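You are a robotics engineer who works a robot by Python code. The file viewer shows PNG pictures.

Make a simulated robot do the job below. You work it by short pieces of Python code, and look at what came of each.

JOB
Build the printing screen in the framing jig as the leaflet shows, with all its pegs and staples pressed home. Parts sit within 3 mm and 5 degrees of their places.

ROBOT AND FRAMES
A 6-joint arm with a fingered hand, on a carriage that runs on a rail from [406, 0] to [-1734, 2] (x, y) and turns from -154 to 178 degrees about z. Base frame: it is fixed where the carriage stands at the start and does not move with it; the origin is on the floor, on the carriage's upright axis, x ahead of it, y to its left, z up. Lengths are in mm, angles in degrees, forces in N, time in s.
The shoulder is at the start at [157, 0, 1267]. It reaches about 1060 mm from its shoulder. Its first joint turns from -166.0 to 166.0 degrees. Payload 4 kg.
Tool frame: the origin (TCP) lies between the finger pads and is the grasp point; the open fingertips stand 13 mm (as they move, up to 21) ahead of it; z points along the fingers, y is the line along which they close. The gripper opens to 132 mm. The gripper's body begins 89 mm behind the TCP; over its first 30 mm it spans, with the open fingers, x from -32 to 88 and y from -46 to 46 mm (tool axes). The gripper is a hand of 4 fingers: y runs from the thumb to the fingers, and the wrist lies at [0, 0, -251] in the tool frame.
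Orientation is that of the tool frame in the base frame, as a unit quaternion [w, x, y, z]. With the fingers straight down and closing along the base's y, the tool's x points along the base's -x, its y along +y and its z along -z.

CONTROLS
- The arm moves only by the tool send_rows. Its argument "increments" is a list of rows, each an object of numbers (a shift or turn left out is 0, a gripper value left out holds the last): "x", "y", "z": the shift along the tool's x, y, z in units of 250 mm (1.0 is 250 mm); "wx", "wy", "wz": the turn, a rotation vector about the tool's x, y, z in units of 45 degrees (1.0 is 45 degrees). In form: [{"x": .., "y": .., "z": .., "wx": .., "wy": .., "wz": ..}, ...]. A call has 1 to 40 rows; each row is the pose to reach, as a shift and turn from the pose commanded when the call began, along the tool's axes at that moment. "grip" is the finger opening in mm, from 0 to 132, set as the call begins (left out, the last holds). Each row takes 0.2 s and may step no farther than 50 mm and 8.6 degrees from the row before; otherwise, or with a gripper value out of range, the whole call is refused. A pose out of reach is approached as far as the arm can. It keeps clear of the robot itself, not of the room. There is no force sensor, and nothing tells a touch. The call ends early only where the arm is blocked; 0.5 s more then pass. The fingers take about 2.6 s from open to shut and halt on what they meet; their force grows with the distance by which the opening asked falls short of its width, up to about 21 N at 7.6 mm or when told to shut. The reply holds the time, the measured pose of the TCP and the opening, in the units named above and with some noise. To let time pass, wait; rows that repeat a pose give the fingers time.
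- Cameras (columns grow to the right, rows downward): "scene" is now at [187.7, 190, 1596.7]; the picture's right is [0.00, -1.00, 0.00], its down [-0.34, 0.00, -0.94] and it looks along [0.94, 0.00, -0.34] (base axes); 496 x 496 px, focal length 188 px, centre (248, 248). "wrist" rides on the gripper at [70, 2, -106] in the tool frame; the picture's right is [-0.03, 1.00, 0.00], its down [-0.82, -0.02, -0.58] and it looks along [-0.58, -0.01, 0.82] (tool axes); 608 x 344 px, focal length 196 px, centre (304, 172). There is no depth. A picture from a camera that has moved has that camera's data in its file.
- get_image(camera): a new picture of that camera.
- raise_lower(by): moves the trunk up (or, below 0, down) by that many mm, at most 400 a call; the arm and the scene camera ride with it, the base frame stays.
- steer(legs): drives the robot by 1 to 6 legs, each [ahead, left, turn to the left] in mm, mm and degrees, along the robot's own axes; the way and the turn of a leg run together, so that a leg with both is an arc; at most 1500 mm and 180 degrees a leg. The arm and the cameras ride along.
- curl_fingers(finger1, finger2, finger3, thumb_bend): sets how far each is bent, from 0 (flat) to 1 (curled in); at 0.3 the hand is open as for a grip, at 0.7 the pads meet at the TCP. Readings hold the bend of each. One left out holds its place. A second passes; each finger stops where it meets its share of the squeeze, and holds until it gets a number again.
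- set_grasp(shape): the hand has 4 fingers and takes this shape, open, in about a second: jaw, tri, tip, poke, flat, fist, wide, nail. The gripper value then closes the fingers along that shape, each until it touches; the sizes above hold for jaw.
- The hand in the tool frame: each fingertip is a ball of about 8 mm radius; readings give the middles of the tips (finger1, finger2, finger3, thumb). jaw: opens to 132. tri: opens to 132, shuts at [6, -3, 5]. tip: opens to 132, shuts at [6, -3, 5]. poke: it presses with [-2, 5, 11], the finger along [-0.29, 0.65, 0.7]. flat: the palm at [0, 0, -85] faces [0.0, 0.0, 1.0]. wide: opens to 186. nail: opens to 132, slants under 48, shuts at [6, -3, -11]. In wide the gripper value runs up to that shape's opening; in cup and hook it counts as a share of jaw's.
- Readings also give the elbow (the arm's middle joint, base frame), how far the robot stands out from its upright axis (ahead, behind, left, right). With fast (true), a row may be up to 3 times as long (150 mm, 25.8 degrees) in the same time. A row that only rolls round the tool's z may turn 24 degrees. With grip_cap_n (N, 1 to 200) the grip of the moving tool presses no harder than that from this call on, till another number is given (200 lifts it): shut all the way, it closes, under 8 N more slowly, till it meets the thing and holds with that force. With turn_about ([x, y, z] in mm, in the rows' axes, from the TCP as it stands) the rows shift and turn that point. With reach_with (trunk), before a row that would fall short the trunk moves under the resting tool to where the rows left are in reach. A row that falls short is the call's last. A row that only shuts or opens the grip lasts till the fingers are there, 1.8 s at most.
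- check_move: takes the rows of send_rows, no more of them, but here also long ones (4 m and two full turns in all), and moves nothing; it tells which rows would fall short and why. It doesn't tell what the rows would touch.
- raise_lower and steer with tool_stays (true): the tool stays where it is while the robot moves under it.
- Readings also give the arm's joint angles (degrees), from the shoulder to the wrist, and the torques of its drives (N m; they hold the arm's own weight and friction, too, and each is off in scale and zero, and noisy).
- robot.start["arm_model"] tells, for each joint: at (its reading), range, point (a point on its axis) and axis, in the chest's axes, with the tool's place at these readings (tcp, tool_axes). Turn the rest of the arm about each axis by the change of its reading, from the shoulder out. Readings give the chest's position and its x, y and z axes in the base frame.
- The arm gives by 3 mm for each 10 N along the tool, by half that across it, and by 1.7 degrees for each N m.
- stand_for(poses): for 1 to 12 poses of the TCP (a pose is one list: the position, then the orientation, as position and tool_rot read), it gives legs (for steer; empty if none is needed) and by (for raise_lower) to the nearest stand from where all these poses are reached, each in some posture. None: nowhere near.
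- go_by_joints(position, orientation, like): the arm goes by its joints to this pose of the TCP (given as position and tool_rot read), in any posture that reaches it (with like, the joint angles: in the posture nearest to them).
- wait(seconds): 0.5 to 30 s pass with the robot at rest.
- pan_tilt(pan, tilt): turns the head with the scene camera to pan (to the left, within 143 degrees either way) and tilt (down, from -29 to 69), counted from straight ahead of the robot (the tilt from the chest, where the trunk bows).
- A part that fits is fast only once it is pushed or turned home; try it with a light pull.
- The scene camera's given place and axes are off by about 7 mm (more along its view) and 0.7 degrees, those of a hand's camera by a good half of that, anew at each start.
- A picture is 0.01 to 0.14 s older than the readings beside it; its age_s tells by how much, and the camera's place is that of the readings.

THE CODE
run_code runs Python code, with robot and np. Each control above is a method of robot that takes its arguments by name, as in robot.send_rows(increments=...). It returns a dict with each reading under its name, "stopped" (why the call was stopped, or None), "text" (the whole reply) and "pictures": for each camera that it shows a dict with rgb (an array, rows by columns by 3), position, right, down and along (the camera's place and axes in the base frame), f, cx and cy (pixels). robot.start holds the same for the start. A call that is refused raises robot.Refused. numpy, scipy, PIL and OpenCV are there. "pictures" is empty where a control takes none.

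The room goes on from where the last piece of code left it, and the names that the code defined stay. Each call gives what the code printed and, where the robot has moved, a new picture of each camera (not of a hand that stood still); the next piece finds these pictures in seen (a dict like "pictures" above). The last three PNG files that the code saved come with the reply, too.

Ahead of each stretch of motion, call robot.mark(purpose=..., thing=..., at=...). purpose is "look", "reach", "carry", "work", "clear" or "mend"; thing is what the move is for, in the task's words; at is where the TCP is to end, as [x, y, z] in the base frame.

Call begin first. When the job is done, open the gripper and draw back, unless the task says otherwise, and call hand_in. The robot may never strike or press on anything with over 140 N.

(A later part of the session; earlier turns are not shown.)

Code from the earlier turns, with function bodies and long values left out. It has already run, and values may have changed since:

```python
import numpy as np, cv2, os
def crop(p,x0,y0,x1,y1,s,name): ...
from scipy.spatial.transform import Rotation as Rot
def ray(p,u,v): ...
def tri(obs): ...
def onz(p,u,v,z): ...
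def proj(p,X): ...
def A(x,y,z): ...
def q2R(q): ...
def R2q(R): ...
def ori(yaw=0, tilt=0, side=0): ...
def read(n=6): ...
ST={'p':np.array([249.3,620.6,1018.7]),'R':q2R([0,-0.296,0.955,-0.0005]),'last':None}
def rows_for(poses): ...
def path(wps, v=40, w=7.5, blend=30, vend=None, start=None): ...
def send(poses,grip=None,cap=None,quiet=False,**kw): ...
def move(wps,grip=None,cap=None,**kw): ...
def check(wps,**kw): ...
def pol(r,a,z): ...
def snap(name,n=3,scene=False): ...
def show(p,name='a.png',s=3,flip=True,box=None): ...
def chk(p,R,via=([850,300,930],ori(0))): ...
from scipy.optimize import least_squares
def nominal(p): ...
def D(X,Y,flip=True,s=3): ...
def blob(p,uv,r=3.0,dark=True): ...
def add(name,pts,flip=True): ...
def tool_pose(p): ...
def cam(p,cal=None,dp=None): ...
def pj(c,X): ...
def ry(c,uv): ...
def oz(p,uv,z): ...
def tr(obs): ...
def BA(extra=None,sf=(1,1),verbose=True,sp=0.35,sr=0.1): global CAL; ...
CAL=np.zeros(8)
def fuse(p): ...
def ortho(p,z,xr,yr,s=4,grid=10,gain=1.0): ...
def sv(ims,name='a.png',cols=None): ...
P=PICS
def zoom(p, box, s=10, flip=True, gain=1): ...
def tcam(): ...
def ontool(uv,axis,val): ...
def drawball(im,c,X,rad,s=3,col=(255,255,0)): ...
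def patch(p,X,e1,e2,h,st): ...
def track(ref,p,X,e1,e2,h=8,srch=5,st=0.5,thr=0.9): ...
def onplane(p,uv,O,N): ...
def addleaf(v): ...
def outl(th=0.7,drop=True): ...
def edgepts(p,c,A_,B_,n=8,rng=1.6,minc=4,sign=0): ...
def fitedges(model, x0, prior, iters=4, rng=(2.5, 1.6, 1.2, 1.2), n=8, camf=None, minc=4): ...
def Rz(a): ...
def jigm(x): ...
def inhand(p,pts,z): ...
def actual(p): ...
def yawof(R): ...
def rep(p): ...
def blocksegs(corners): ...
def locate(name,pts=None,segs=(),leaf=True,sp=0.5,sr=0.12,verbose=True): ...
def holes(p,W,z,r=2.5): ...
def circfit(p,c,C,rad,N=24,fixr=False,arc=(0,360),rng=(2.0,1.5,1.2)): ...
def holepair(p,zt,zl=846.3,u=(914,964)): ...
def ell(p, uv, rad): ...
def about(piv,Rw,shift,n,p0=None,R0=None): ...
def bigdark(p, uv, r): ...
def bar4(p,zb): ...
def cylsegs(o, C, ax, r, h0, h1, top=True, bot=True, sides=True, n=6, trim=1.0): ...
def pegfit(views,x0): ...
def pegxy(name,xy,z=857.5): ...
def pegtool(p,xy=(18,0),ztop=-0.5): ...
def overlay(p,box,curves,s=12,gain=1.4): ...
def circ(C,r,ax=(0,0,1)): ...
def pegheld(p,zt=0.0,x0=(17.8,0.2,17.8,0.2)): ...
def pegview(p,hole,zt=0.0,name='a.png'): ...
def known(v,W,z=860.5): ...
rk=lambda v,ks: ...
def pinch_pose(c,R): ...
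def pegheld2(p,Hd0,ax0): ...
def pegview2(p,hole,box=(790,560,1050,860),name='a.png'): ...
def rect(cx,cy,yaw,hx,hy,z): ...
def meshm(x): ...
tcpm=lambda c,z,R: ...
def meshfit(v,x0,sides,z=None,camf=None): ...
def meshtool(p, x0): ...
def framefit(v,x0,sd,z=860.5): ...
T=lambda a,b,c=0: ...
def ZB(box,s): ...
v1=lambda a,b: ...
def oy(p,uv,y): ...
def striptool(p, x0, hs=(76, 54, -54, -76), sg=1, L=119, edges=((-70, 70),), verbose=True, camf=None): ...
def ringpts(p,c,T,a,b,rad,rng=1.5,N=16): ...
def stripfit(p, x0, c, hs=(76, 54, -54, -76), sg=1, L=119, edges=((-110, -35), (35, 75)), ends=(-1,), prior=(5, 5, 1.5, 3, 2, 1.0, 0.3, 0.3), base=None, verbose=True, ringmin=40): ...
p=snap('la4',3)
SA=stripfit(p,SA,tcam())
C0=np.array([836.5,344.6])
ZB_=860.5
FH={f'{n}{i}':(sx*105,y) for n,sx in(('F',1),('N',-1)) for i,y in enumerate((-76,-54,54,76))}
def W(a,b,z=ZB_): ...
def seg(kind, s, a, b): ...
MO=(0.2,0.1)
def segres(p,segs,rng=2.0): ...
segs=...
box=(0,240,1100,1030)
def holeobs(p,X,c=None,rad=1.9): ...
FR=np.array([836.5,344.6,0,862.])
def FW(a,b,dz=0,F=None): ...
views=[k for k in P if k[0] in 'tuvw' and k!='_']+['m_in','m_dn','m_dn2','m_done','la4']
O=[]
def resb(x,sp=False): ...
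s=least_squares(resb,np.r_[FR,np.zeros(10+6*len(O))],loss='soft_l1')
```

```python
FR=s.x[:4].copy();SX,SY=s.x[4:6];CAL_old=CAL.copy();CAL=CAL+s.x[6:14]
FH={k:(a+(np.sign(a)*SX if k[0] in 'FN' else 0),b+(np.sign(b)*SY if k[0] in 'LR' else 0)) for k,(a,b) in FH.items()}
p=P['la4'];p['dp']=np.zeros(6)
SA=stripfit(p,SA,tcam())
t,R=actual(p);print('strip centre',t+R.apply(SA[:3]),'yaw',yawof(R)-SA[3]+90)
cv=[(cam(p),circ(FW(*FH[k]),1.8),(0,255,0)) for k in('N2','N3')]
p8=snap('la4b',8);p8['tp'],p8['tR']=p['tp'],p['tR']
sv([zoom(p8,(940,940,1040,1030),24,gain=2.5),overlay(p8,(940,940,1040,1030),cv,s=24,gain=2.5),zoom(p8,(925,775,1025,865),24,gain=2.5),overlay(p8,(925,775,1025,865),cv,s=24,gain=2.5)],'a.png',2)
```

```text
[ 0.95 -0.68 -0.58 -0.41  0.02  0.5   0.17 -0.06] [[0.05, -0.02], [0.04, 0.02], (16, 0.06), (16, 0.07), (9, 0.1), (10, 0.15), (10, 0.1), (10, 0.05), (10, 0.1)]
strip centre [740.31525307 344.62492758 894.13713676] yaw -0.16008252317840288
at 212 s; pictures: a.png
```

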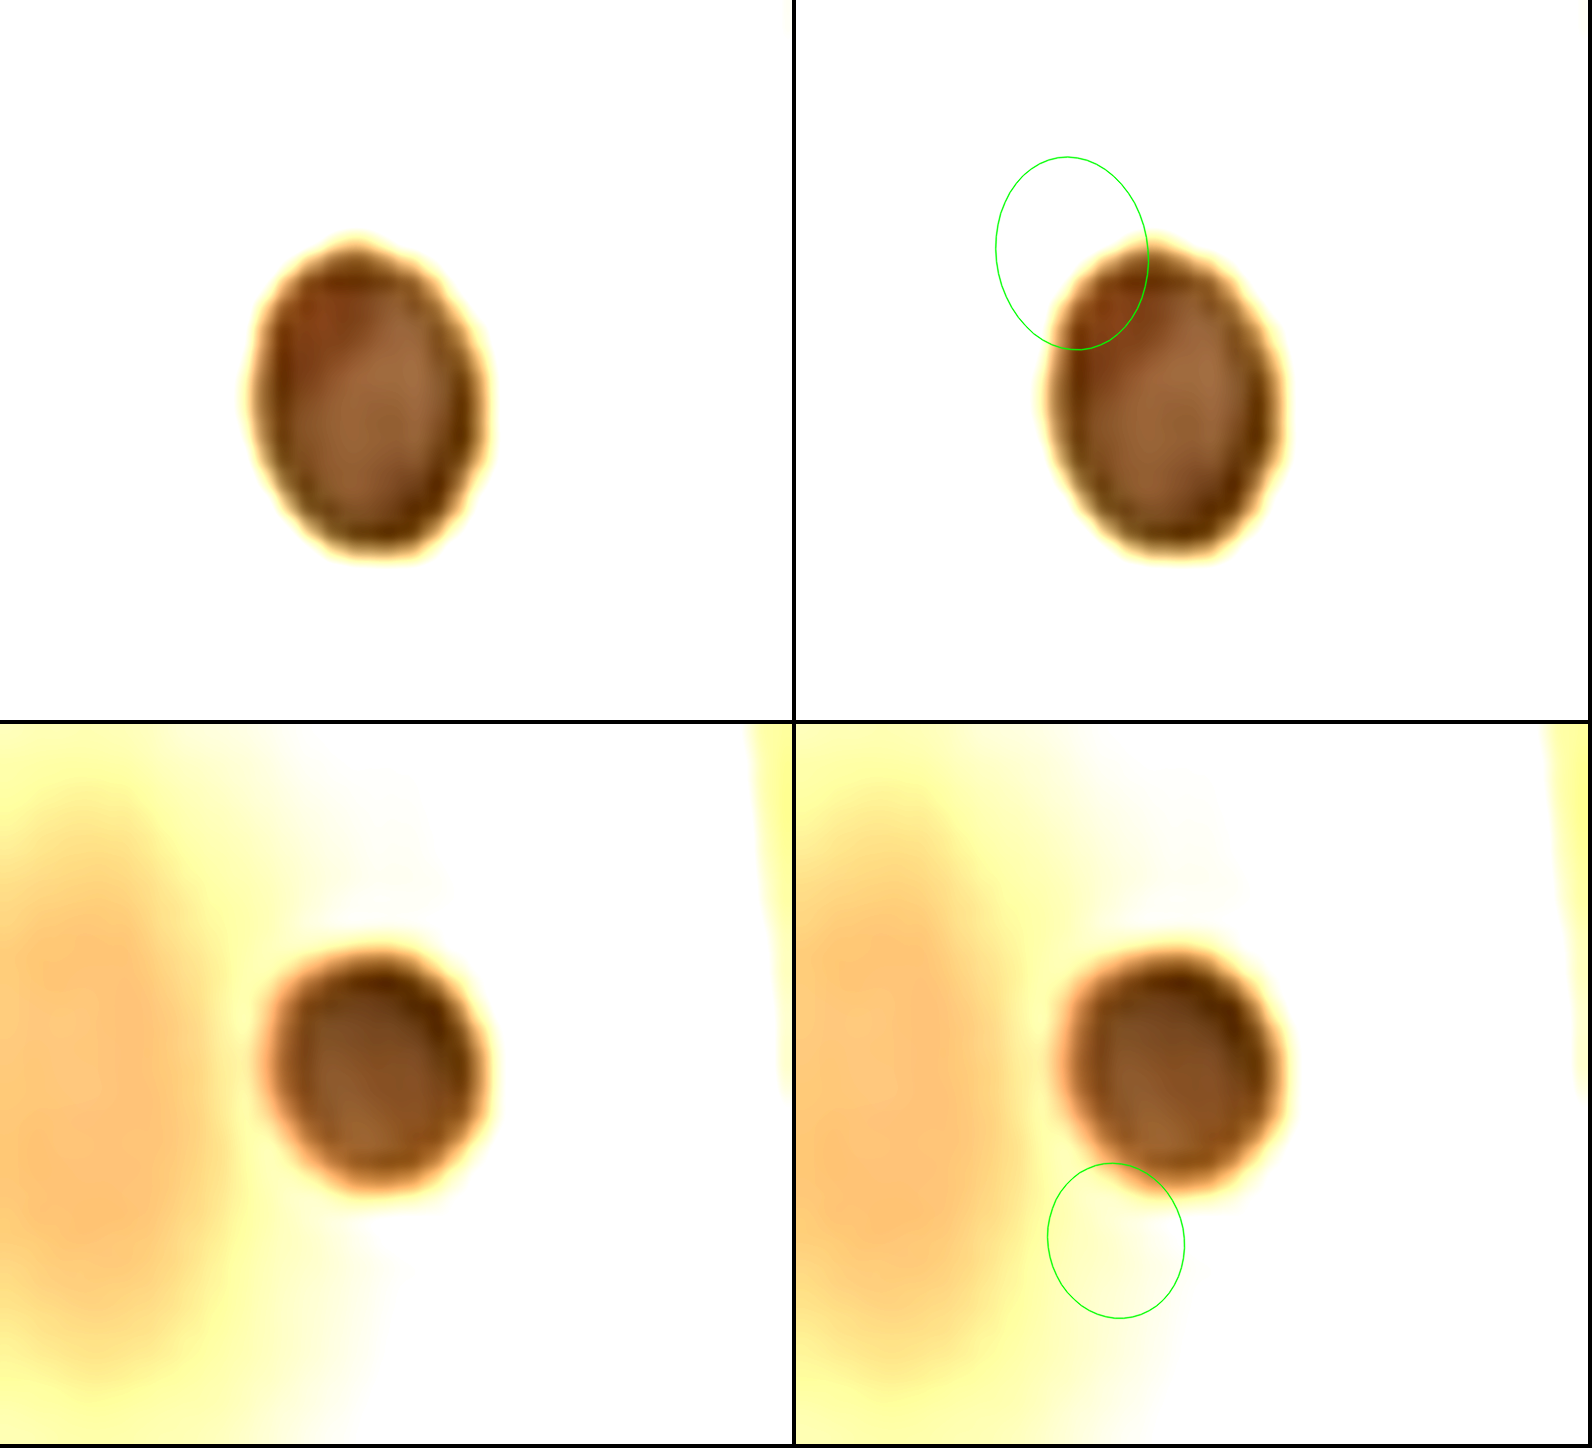

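```python
for i,(v,o) in enumerate(O): P[v]['dp']=s.x[14+6*i:20+6*i]
mf=meshfit('m_done',[836.5,344.3,0,842],[('F',-60,60),('L',-55,-20),('R',-55,-20)]);print(mf)
MF=mf[0]
def seg(kind,sd,a,b):
    sg=1 if sd in'FL' else -1
    if kind=='o': hx,hy=120+SX+0.15,150+SY+0.15;T=lambda a,b:FW(a,b)
    else:
        hx,hy=(89.3,119.26) if kind=='mo' else (79.16,109.12);T=lambda a,b:FW(a,b,F=MF)
    return (T(sg*hx,a),T(sg*hx,b)) if sd in'FN' else (T(a,sg*hy),T(b,sg*hy))
def reg(name,segs,hk=None,extra=(),sp=0.5,sr=0.07):
    p=P[name];p['dp']=np.zeros(6);c=cam(p)
    pts=[(FW(*FH[k]),holeobs(p,FW(*FH[k]),c)) for k in (FH if hk is None else hk)];pts=[(a,b) for a,b in pts if b is not None]
    locate(name,pts+list(extra),[seg(*k) if isinstance(k[0],str) else k for k in segs],leaf=False,sp=sp,sr=sr)
def striprel(p,S,side,L=8):
    t,R=actual(p);c=t+R.apply(S[:3]);ax=(R*Rot.from_euler('zyx',S[3:6],degrees=True))
    a=ax.apply([1,0,0]);b=ax.apply([0,1,0])
    return c,a,b
segs=[('o','R',-70,-35),('o','N',20,75),('o','F',-110,0),('mo','F',-100,50),('mi','F',-100,50),('mo','R',-72,-35),('mi','R',-72,-40)]
reg('la4',segs,['F0','F1']);segres(p,segs)
def holeerr(p,S,keys,hs,sg=1):
    t,R=actual(p);Rs=R*Rot.from_euler('zyx',S[3:6],degrees=True);c=t+R.apply(S[:3])
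    E=np.array([c+Rs.apply([a,-8*sg,0])-FW(*FH[k]) for k,a in zip(keys,hs)]);print('hole offsets',E.round(2).tolist());return E
holeerr(p,SA,['N0','N3'],[-76,76])
```

```text
(array([836.96, 344.94,   0.15, 841.37]), [-0.0, 0.05, 0.11, -0.09, -0.1, 0.1])
la4 n 1 41 dp [-0.32 -0.13 -0.61  0.04 -0.02 -0.11] rms 0.71
actual [740.66 343.54 892.95] rot err [ 0.08 -0.06 -0.38] yaw -90.68 pos err [-0.34 -0.26 -1.05]
('o', 'R', -70, -35) 6 [-0.4  0.2 -0.8  2.1  0.5  0.5]
('o', 'N', 20, 75) 4 [ 0.  -0.  -0.1 -0.1]
('o', 'F', -110, 0) 8 [-0.7  0.2 -0.   0.1  0.2 -0.1 -0.1 -0.2]
('mo', 'F', -100, 50) 8 [ 0.6  0.3  0.1 -0.1 -0.  -0.2 -0.3 -0.3]
('mi', 'F', -100, 50) 8 [-0.  -0.2 -0.1 -0.3 -0.4 -0.4 -0.6 -0.6]
('mo', 'R', -72, -35) 8 [-0.7 -0.9 -0.7 -0.9 -0.9 -0.8 -0.8 -1.2]
('mi', 'R', -72, -40) 8 [-0.3 -0.3 -0.1  0.   0.4  0.7  0.4  0.4]
hole offsets [[0.34, 0.56, 32.29], [1.25, 0.56, 32.57]]
at 212 s; pictures: none, as the robot has not moved
```

```python
r=move([((741.0,343.2,890),ori(-89.9),3),((741.0,343.2,881),None,3)])
p=snap('la5',3); fuse(p); rep(p); show(p,'a.png',3)
SA5=stripfit(p,SA,tcam())
reg('la5',segs,['F0','F1']);holeerr(p,SA5,['N0','N3'],[-76,76])
```

```text
t 213.6 cmd [741.  343.2 881. ] err [-0.2  0.2 -0.3] rot err [ 0.08 -0.08 -0.26] w 28.8 stopped None
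actual [740.99 343.12 880.27] rot err [ 0.1  -0.14 -0.26] yaw -90.16 pos err [-0.01 -0.08 -0.73]
[ 0.95 -0.64 -0.65 -0.43  0.04  0.52  0.14 -0.07] [[0.12, 0.06], [0.14, 0.06], (16, 0.04), (16, 0.05), (10, 0.1), (10, 0.14), (10, 0.05), (10, 0.05), (10, 0.1)]
la5 n 1 42 dp [-0.54  0.09 -0.22  0.03 -0.02 -0.05] rms 0.67
actual [740.45 343.2  880.05] rot err [ 0.13 -0.16 -0.3 ] yaw -90.2 pos err [-0.55  0.   -0.95]
hole offsets [[0.82, 0.15, 19.35], [0.4, 0.15, 19.82]]
at 214 s; pictures: scene, wrist, a.png
```

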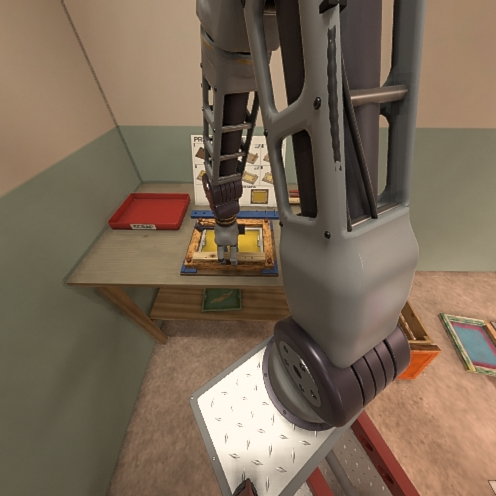

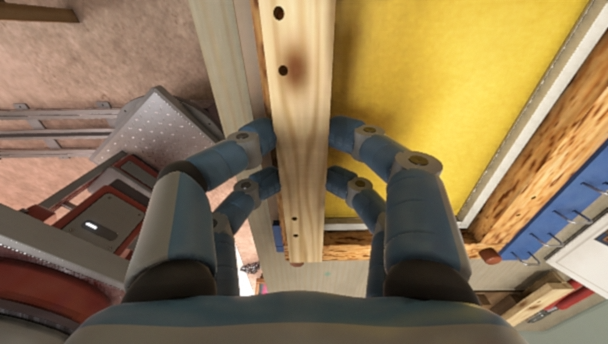

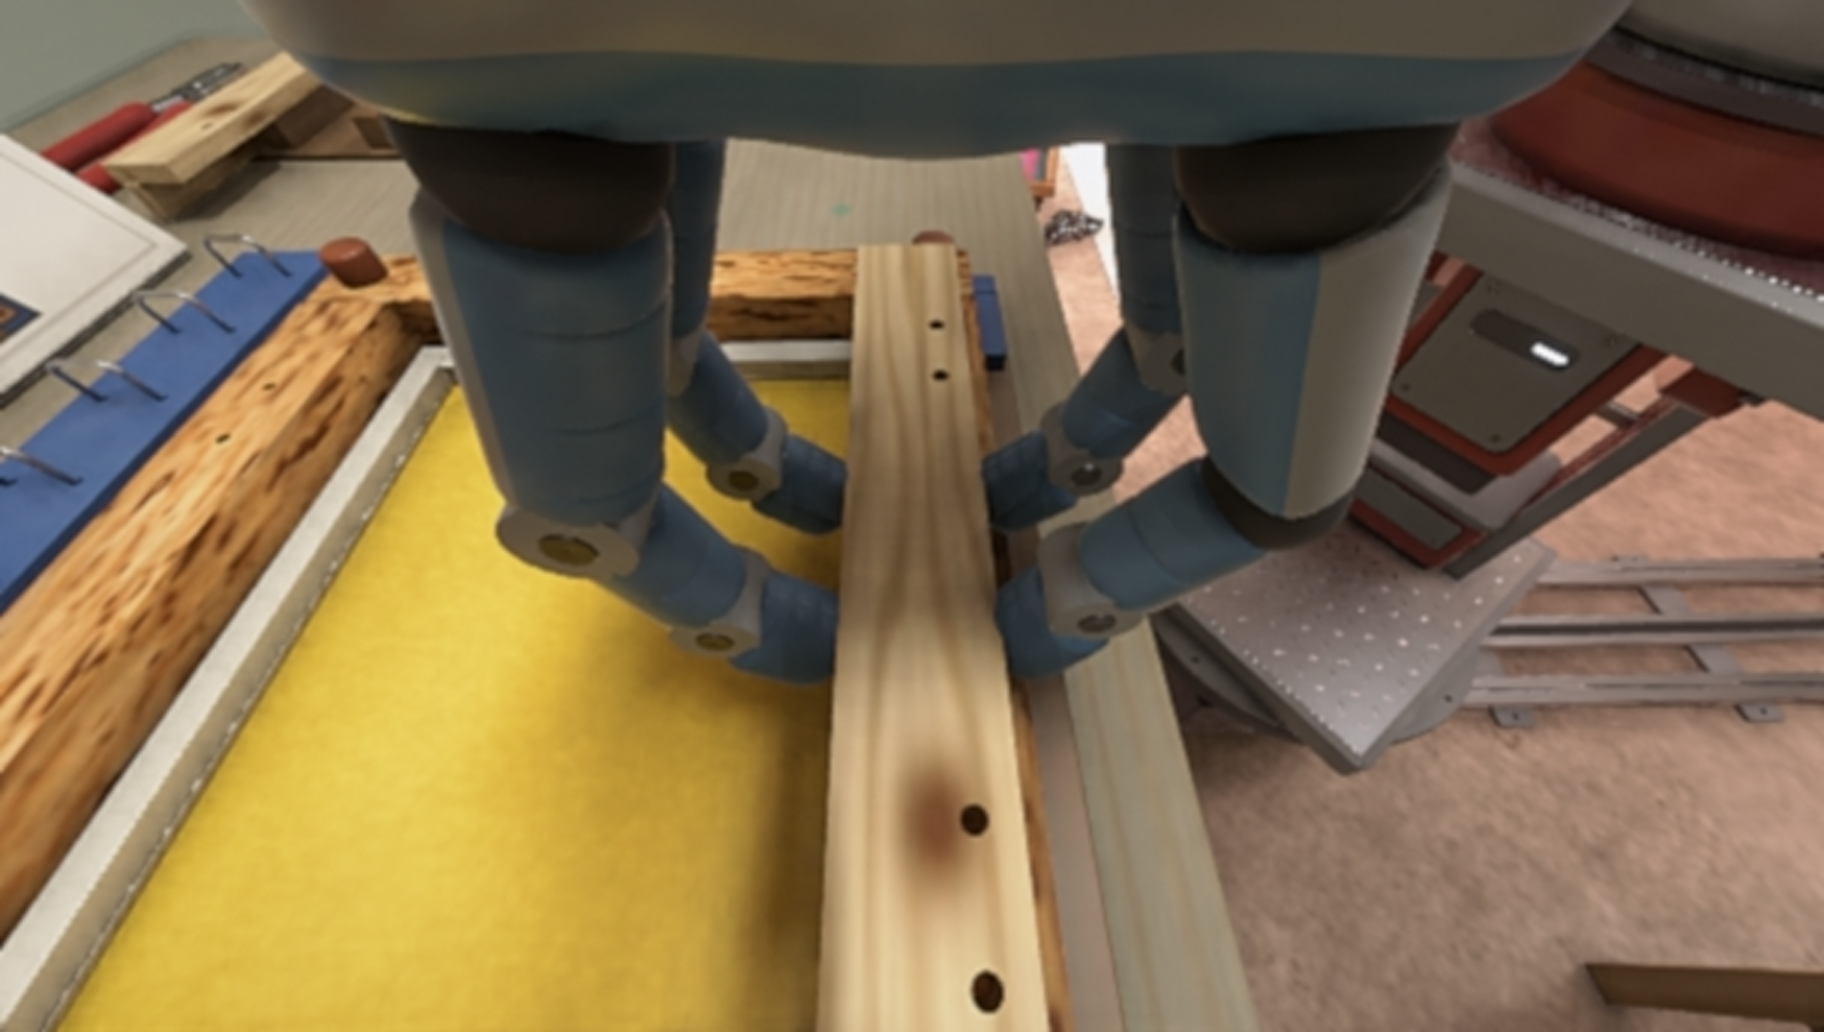

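```python
r=move([((740.4,343.1,874.4),ori(-90.05),2.5)]);print(r['fingertips'])
p=snap('la6',4); fuse(p); rep(p)
SA6=stripfit(p,SA,tcam())
reg('la6',segs,['F0','F1']);holeerr(p,SA6,['N0','N3'],[-76,76])
cv=[(cam(p),circ(FW(*FH[k]),1.8),(0,255,0)) for k in('N2','N3')]
sv([zoom(p,(940,940,1040,1030),18,gain=3.5),overlay(p,(940,940,1040,1030),cv,s=18,gain=3.5),zoom(p,(925,775,1025,865),18,gain=3.5),overlay(p,(925,775,1025,865),cv,s=18,gain=3.5)],'a.png',2)
```

```text
t 214.9 cmd [740.4 343.1 874.4] err [0.  0.3 2.1] rot err [-0.08  0.08 -0.11] w 28.9 stopped None
[[17.5, 19.9, 5.3], [-18.0, 20.7, 5.3], [-17.2, -21.2, 4.5], [18.9, -21.2, 3.8]]
actual [740.66 343.37 875.96] rot err [-0.    0.05 -0.05] yaw -90.1 pos err [0.26 0.27 1.56]
[ 0.97 -0.52 -0.84 -0.54 -0.21 -0.07  0.14 -0.08] [[0.16, 0.04], [0.12, 0.05], (16, 0.08), (16, 0.05), (10, 0.1), (10, 0.09), (10, 0.0), (10, 0.05), (10, 0.1)]
la6 n 0 41 dp [-0.41  0.01 -0.61  0.01  0.04 -0.02] rms 0.66
actual [740.26 343.38 875.35] rot err [ 0.    0.09 -0.08] yaw -90.13 pos err [-0.14  0.28  0.95]
hole offsets [[0.98, 0.32, 15.3], [0.09, 0.32, 14.75]]
at 215 s; pictures: scene, wrist, a.png
```

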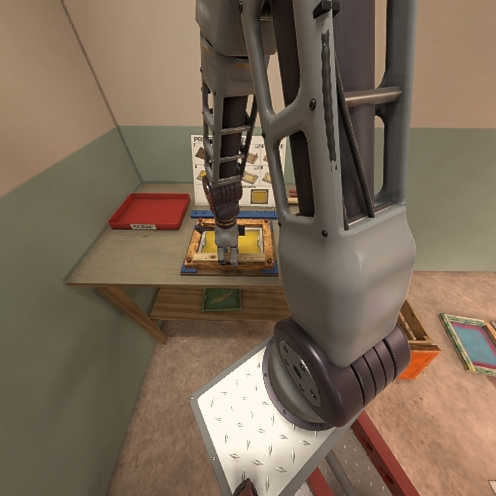

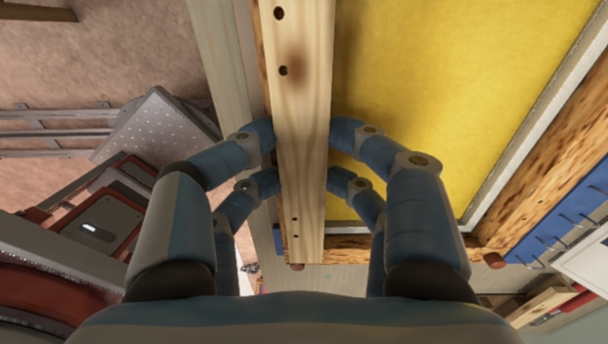

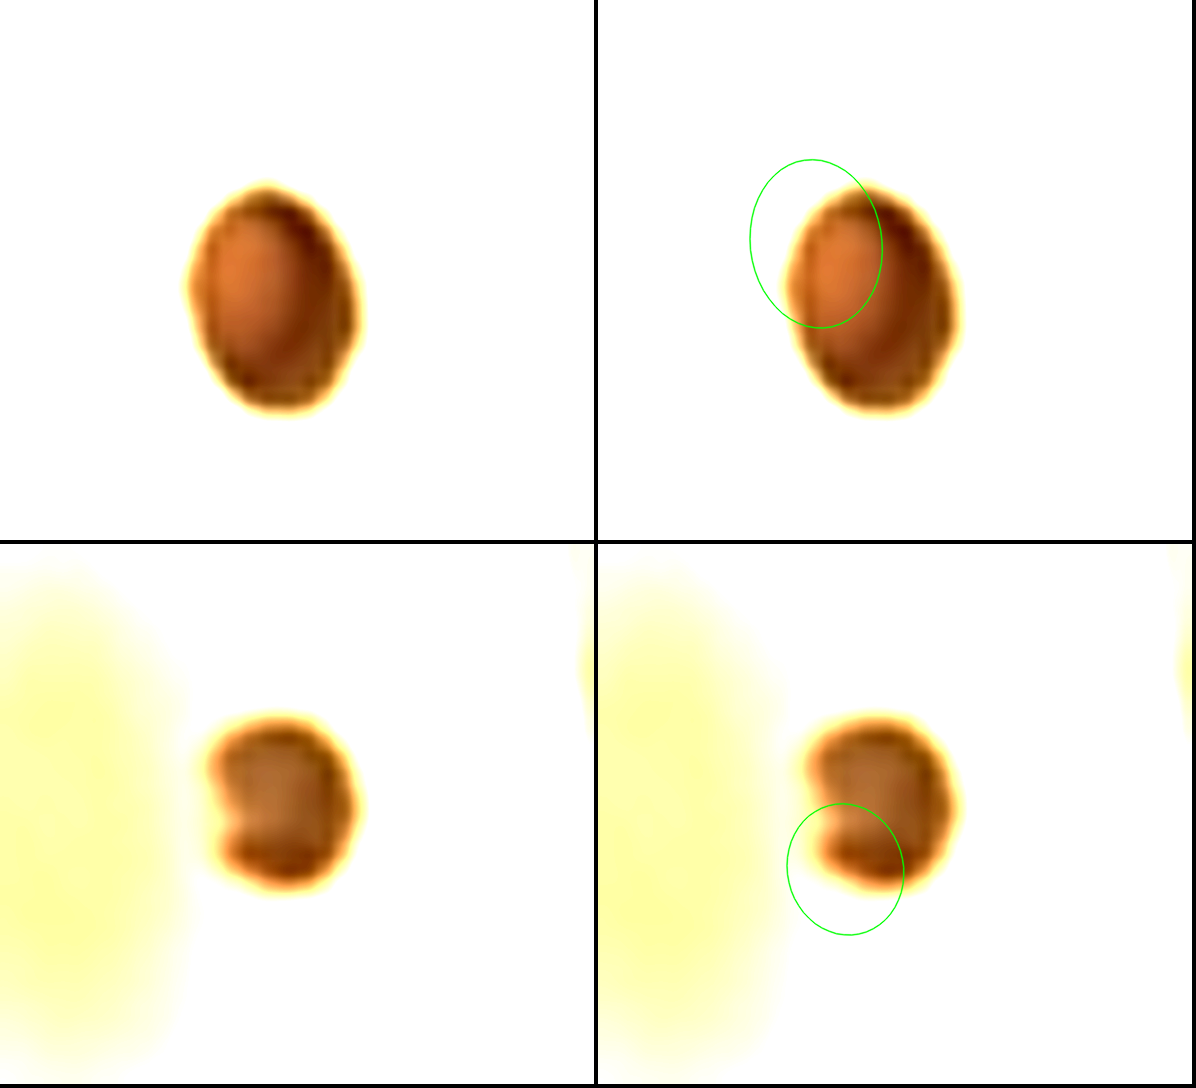

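```python
r=move([((740.1,343.0,875.2),ori(-90.4),2)])
robot.mark(purpose='clear',thing='long strip',at=[740,343,900])
r=send([(ST['p'],ST['R'])],grip=42);print(r['fingertips'])
r=move([((740.1,343.0,900),None,15)])
p=snap('la7',4); fuse(p); rep(p);show(p,'a.png',3)
reg('la7',segs,['F0','F1'])
def stripworld(p,keys,hs,yaw,x0,sg=1,**kw):
    x=stripfit(p,x0,cam(p),base=ori(yaw),sg=sg,**kw);Rs=ori(yaw)*Rot.from_euler('zyx',x[3:6],degrees=True)
    E=np.array([x[:3]+Rs.apply([a,-8*sg,0])-FW(*FH[k]) for k,a in zip(keys,hs)]);print('hole offsets',E.round(2).tolist());return x
xN=stripworld(p,['N0','N3'],[-76,76],-90,[739.5,344.2,871,0,0,0],edges=((-110,70),),prior=(3,3,1.5,2,0.5,0.5,0.3,0.3))
```

```text
t 215.8 cmd [740.1 343.  875.2] err [0.4 0.3 1.3] rot err [-0.08  0.24 -0.25] w 28.9 stopped None
t 217.2 cmd [740.1 343.  875.2] err [-1.8 -0.3 -1.9] rot err [ 0.08  0.08 -0.25] w 42.5 stopped None
[[18.0, 28.6, 5.4], [-18.5, 28.6, 4.8], [-18.5, -30.0, 4.9], [19.0, -29.3, 5.5]]
t 218.3 cmd [740.1 343.  900. ] err [-0.3 -0.9  0.9] rot err [ 0.16 -0.   -0.25] w 42.3 stopped None
actual [740.09 342.72 900.81] rot err [ 0.11 -0.05 -0.22] yaw -90.62 pos err [-0.01 -0.28  0.81]
la7 n 1 40 dp [ 0.05  0.03 -1.43  0.    0.03 -0.03] rms 0.74
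actual [740.14 342.75 899.38] rot err [ 0.11 -0.02 -0.25] yaw -90.65 pos err [ 0.04 -0.25 -0.62]
[740.3  343.27 870.3   -0.03  -0.19   0.06   0.15  -0.07] [[0.1, 0.14], [0.03, 0.27], (16, 0.04), (14, 0.07), (10, 0.1), (10, 0.1), (10, 0.2)]
hole offsets [[1.04, -0.7, 9.39], [1.15, -0.71, 8.9]]
at 218 s; pictures: scene, wrist, a.png
```

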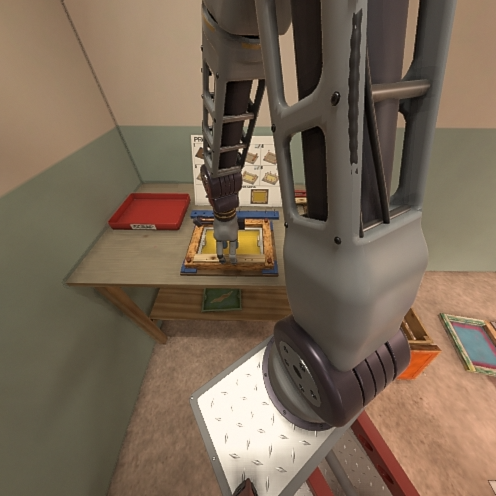

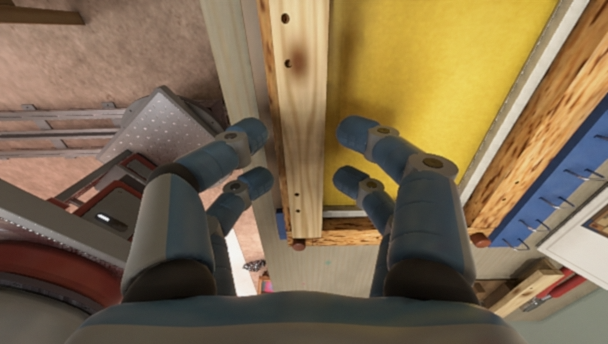

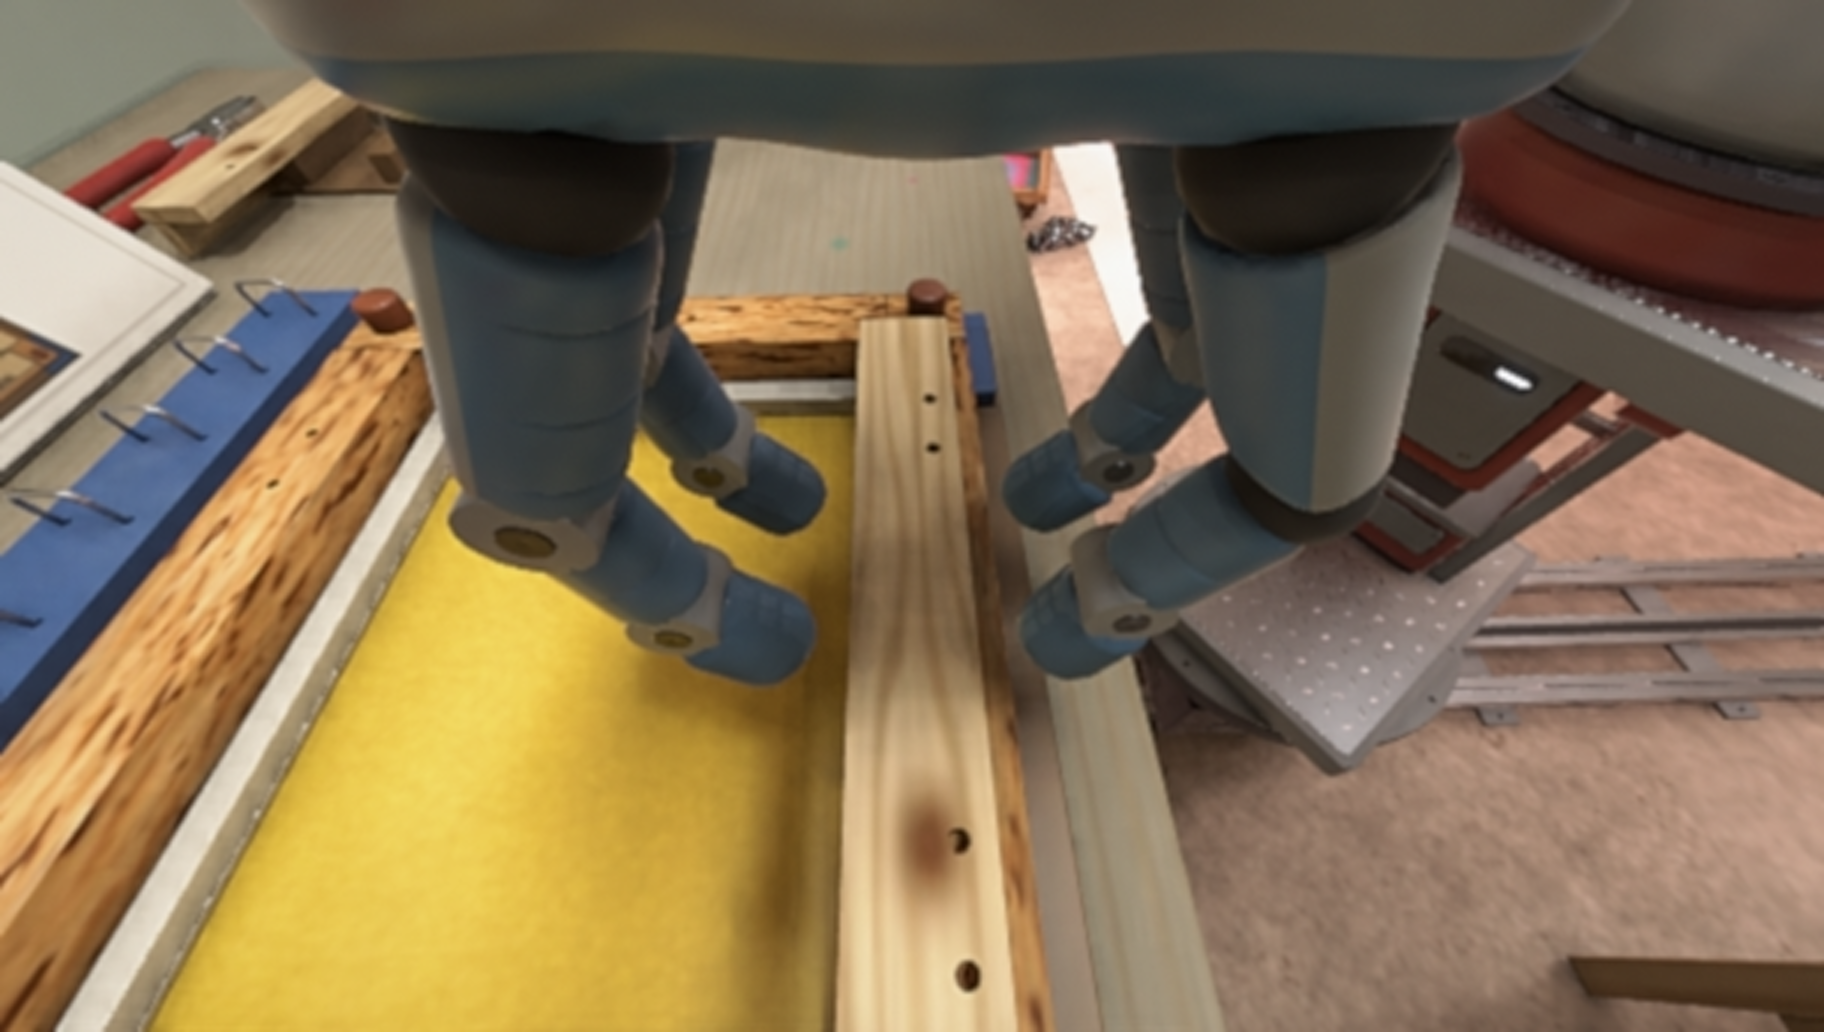

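```python
p8=snap('la7b',10);p8['tp'],p8['tR'],p8['dp']=p['tp'],p['tR'],p['dp']
Rs=ori(-90)*Rot.from_euler('zyx',xN[3:6],degrees=True)
cv=[(cam(p),circ(FW(*FH[k]),1.8),(0,255,0)) for k in('N2','N3')]+[(cam(p),circ(xN[:3]+Rs.apply([a,-8,9.5]),2.3),(0,255,255)) for a in (54,76)]
b1=(935,940,1005,1010);b2=(925,805,995,875)
sv([zoom(p8,b1,24,gain=1.3),overlay(p8,b1,cv,s=24,gain=1.3),zoom(p8,b2,24,gain=1.3),overlay(p8,b2,cv,s=24,gain=1.3)],'a.png',2)
sv([ortho(p8,861.2,(700,780),(180,425),6,10)],'b.png')
```

```text
at 218 s; pictures: a.png, b.png
```

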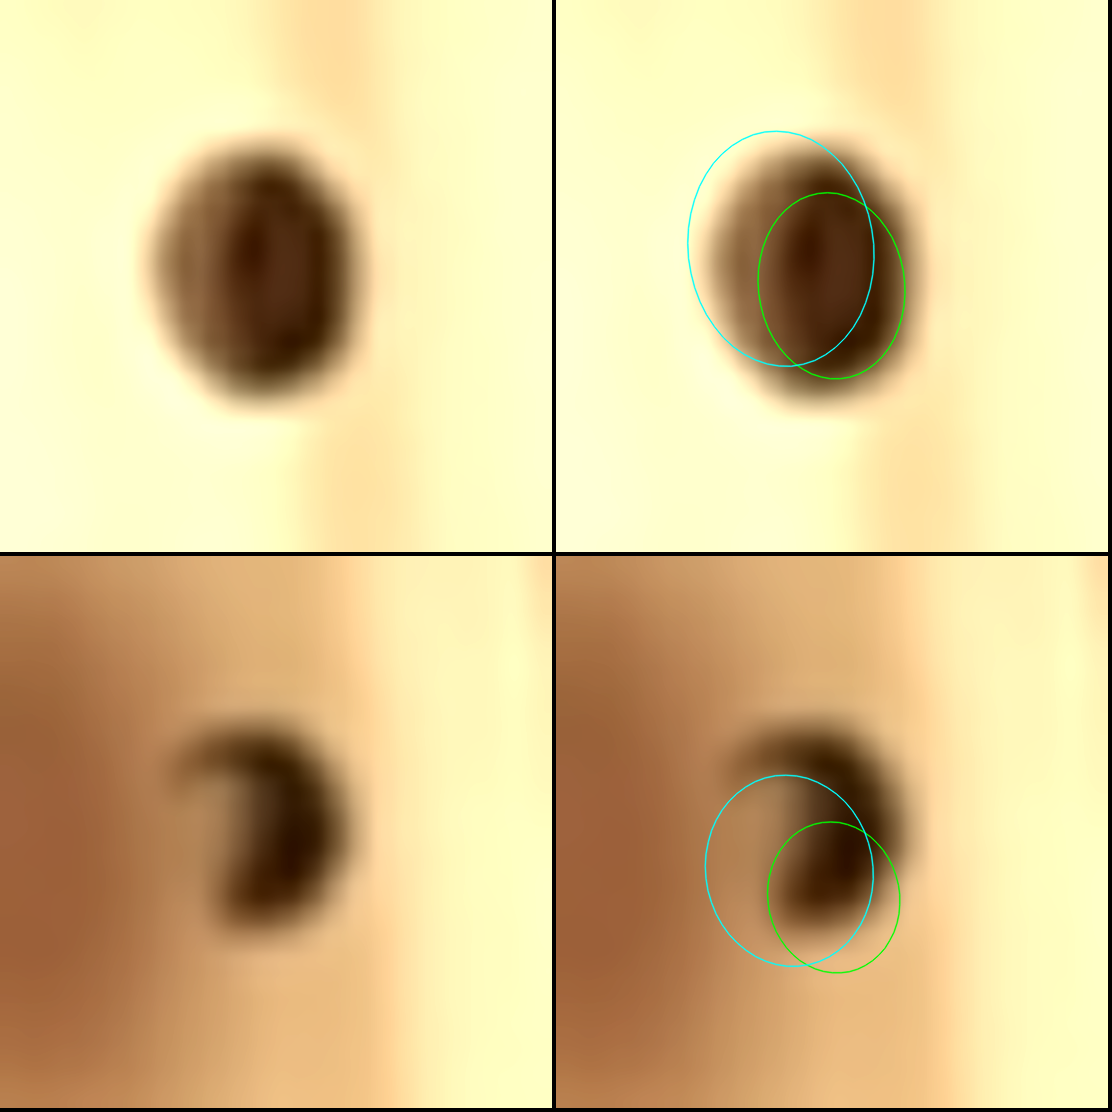

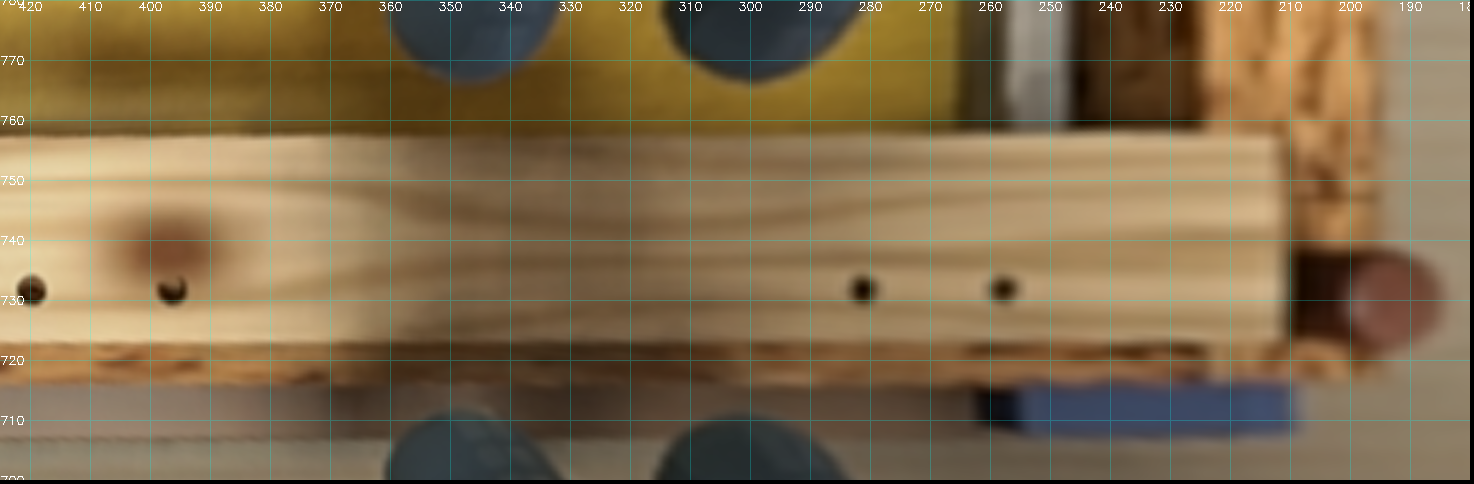

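```python
robot.mark(purpose='reach',thing='long strip',at=[1125,-25.6,852.5])
r=move([((770,315,925),ori(-90)),((1105,-5,915),None),((1125.6,-24.8,880),ori(-90),25)])
p=snap('lb0',3); fuse(p); rep(p); show(p,'a.png',3)
xB=stripfit(p,[1125,-25.7,851,0,0,0],cam(p),base=ori(-90),edges=((-110,70),))
```

```text
t 222.2 cmd [1125.6  -24.8  880. ] err [-0.8 -1.2 -0.2] rot err [-0.08  0.08 -0.24] w 42.2 stopped None
actual [1125.75  -25.86  880.06] rot err [-0.05  0.01 -0.21] yaw -90.21 pos err [ 0.15 -1.06  0.06]
[1124.05  -26.07  851.4     0.03   -0.03    0.01    0.12   -0.01] [[0.14, 0.01], [0.05, -0.02], (16, 0.03), (16, 0.02), (10, 0.1), (10, 0.1), (10, 0.1)]
at 222 s; pictures: scene, wrist, a.png
```

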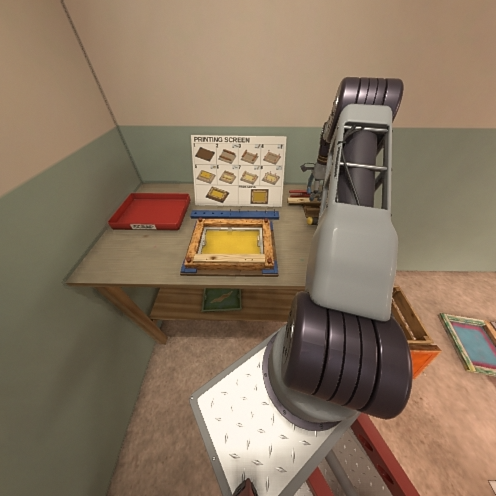

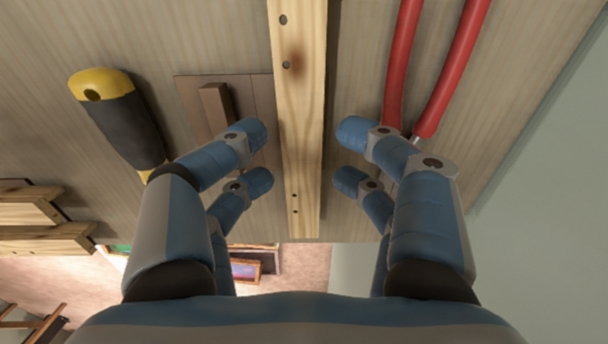

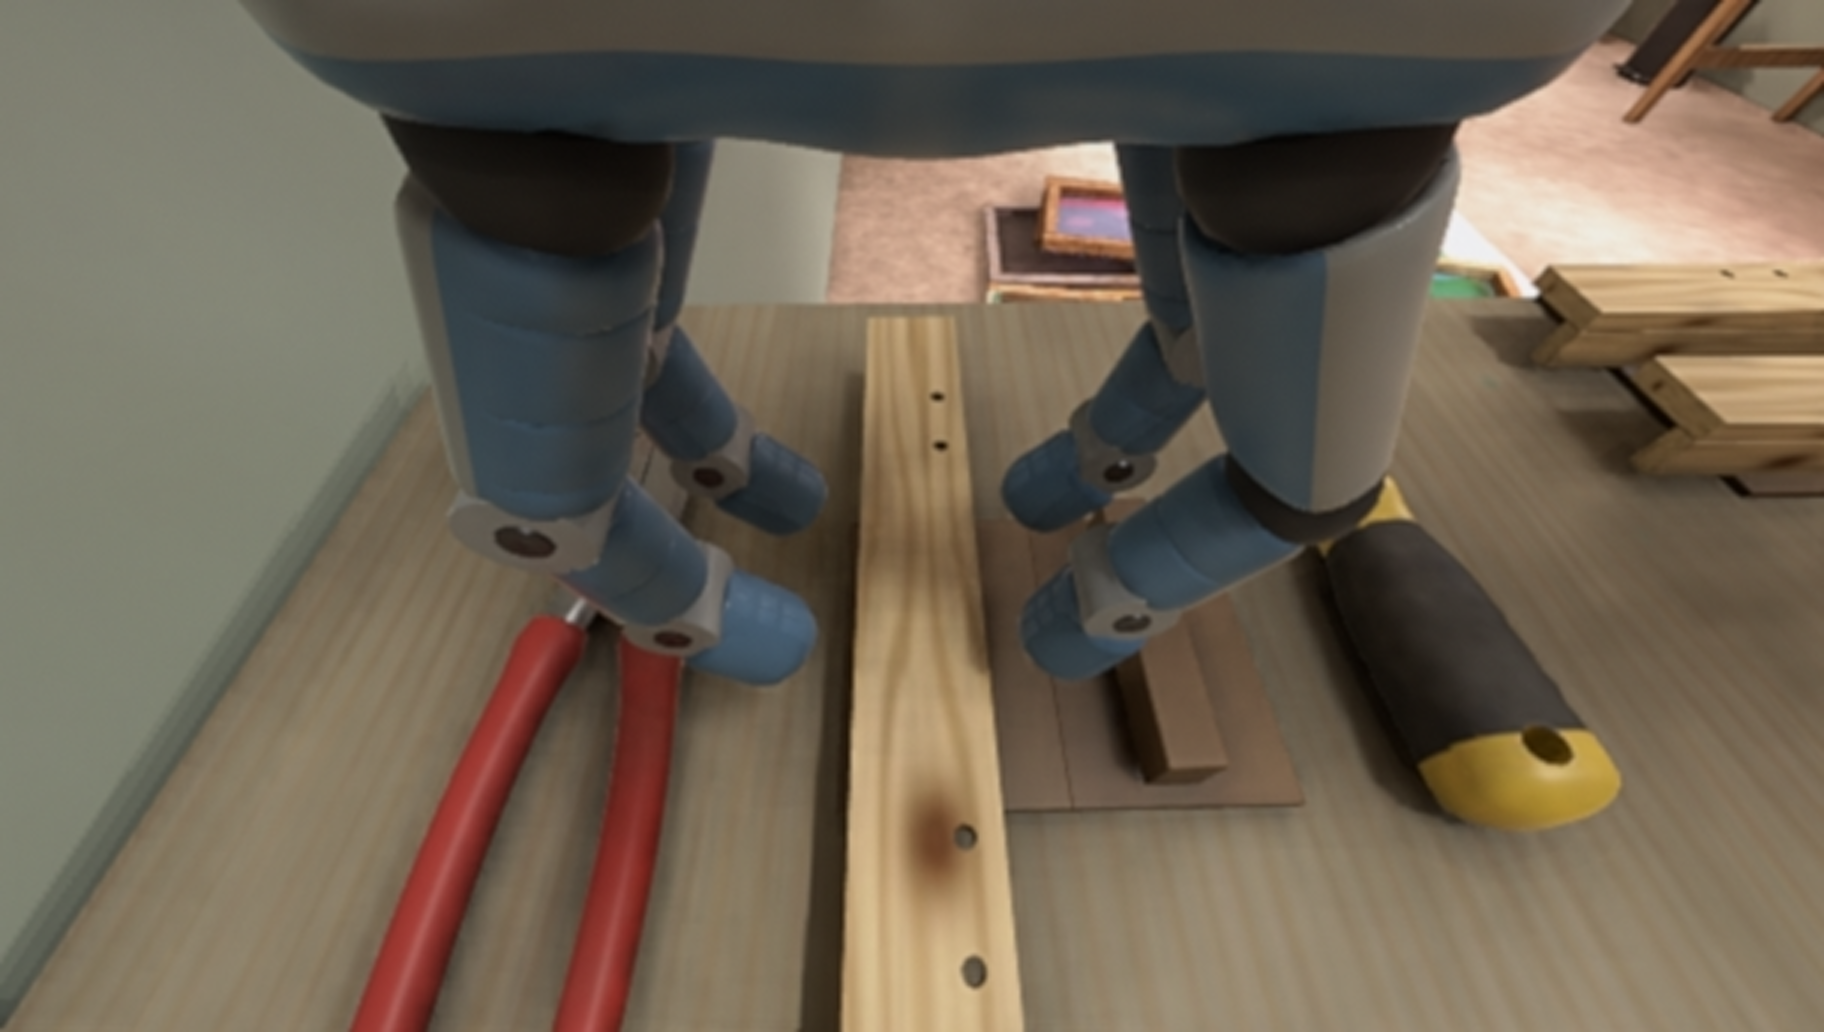

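```python
r=move([((1124.7,-24.8,853.0),ori(-90),12)])
p=snap('lb1',2); fuse(p); rep(p);x=stripfit(p,[0,-0.6,1,0,0,0],tcam())
assert -0.8<x[2]<2.6 and abs(x[1])<3
r=send([(ST['p'],ST['R'])],grip=0,cap=20);print(r['fingertips'])
p=snap('lb2',2); fuse(p); SB=stripfit(p,x[:6],tcam());show(p,'a.png',3)
```

```text
t 223.3 cmd [1124.7  -24.8  853. ] err [ 0.3 -1.4 -0.8] rot err [-0.08  0.08 -0.24] w 42.2 stopped None
actual [1125.04  -25.83  852.39] rot err [-0.03  0.04 -0.17] yaw -90.17 pos err [ 0.34 -1.03 -0.61]
[ 0.11 -0.7   1.33 -0.17  0.05 -0.24  0.16  0.01] [[0.16, -0.09], [-0.01, -0.13], (16, 0.07), (16, 0.12), (10, 0.05), (10, 0.15), (10, 0.01), (10, 0.17), (10, 0.1)]
t 224.8 cmd [1124.7  -24.8  853. ] err [ 0.3 -1.4 -0.7] rot err [-0.08  0.08 -0.24] w 27.4 stopped None
[[18.2, 21.8, 4.8], [-18.7, 21.2, 3.9], [-18.0, -20.5, 4.1], [18.9, -19.8, 5.3]]
[ 0.1  -0.02  1.58  0.38 -0.75  0.66 -0.03 -0.11] [[0.04, -0.14], [0.09, -0.07], (5, 0.11), (5, 0.47), (10, 0.2), (10, 0.34), [-0.3], (3, 0.99), (10, 0.18)]
at 225 s; pictures: scene, wrist, a.png
```

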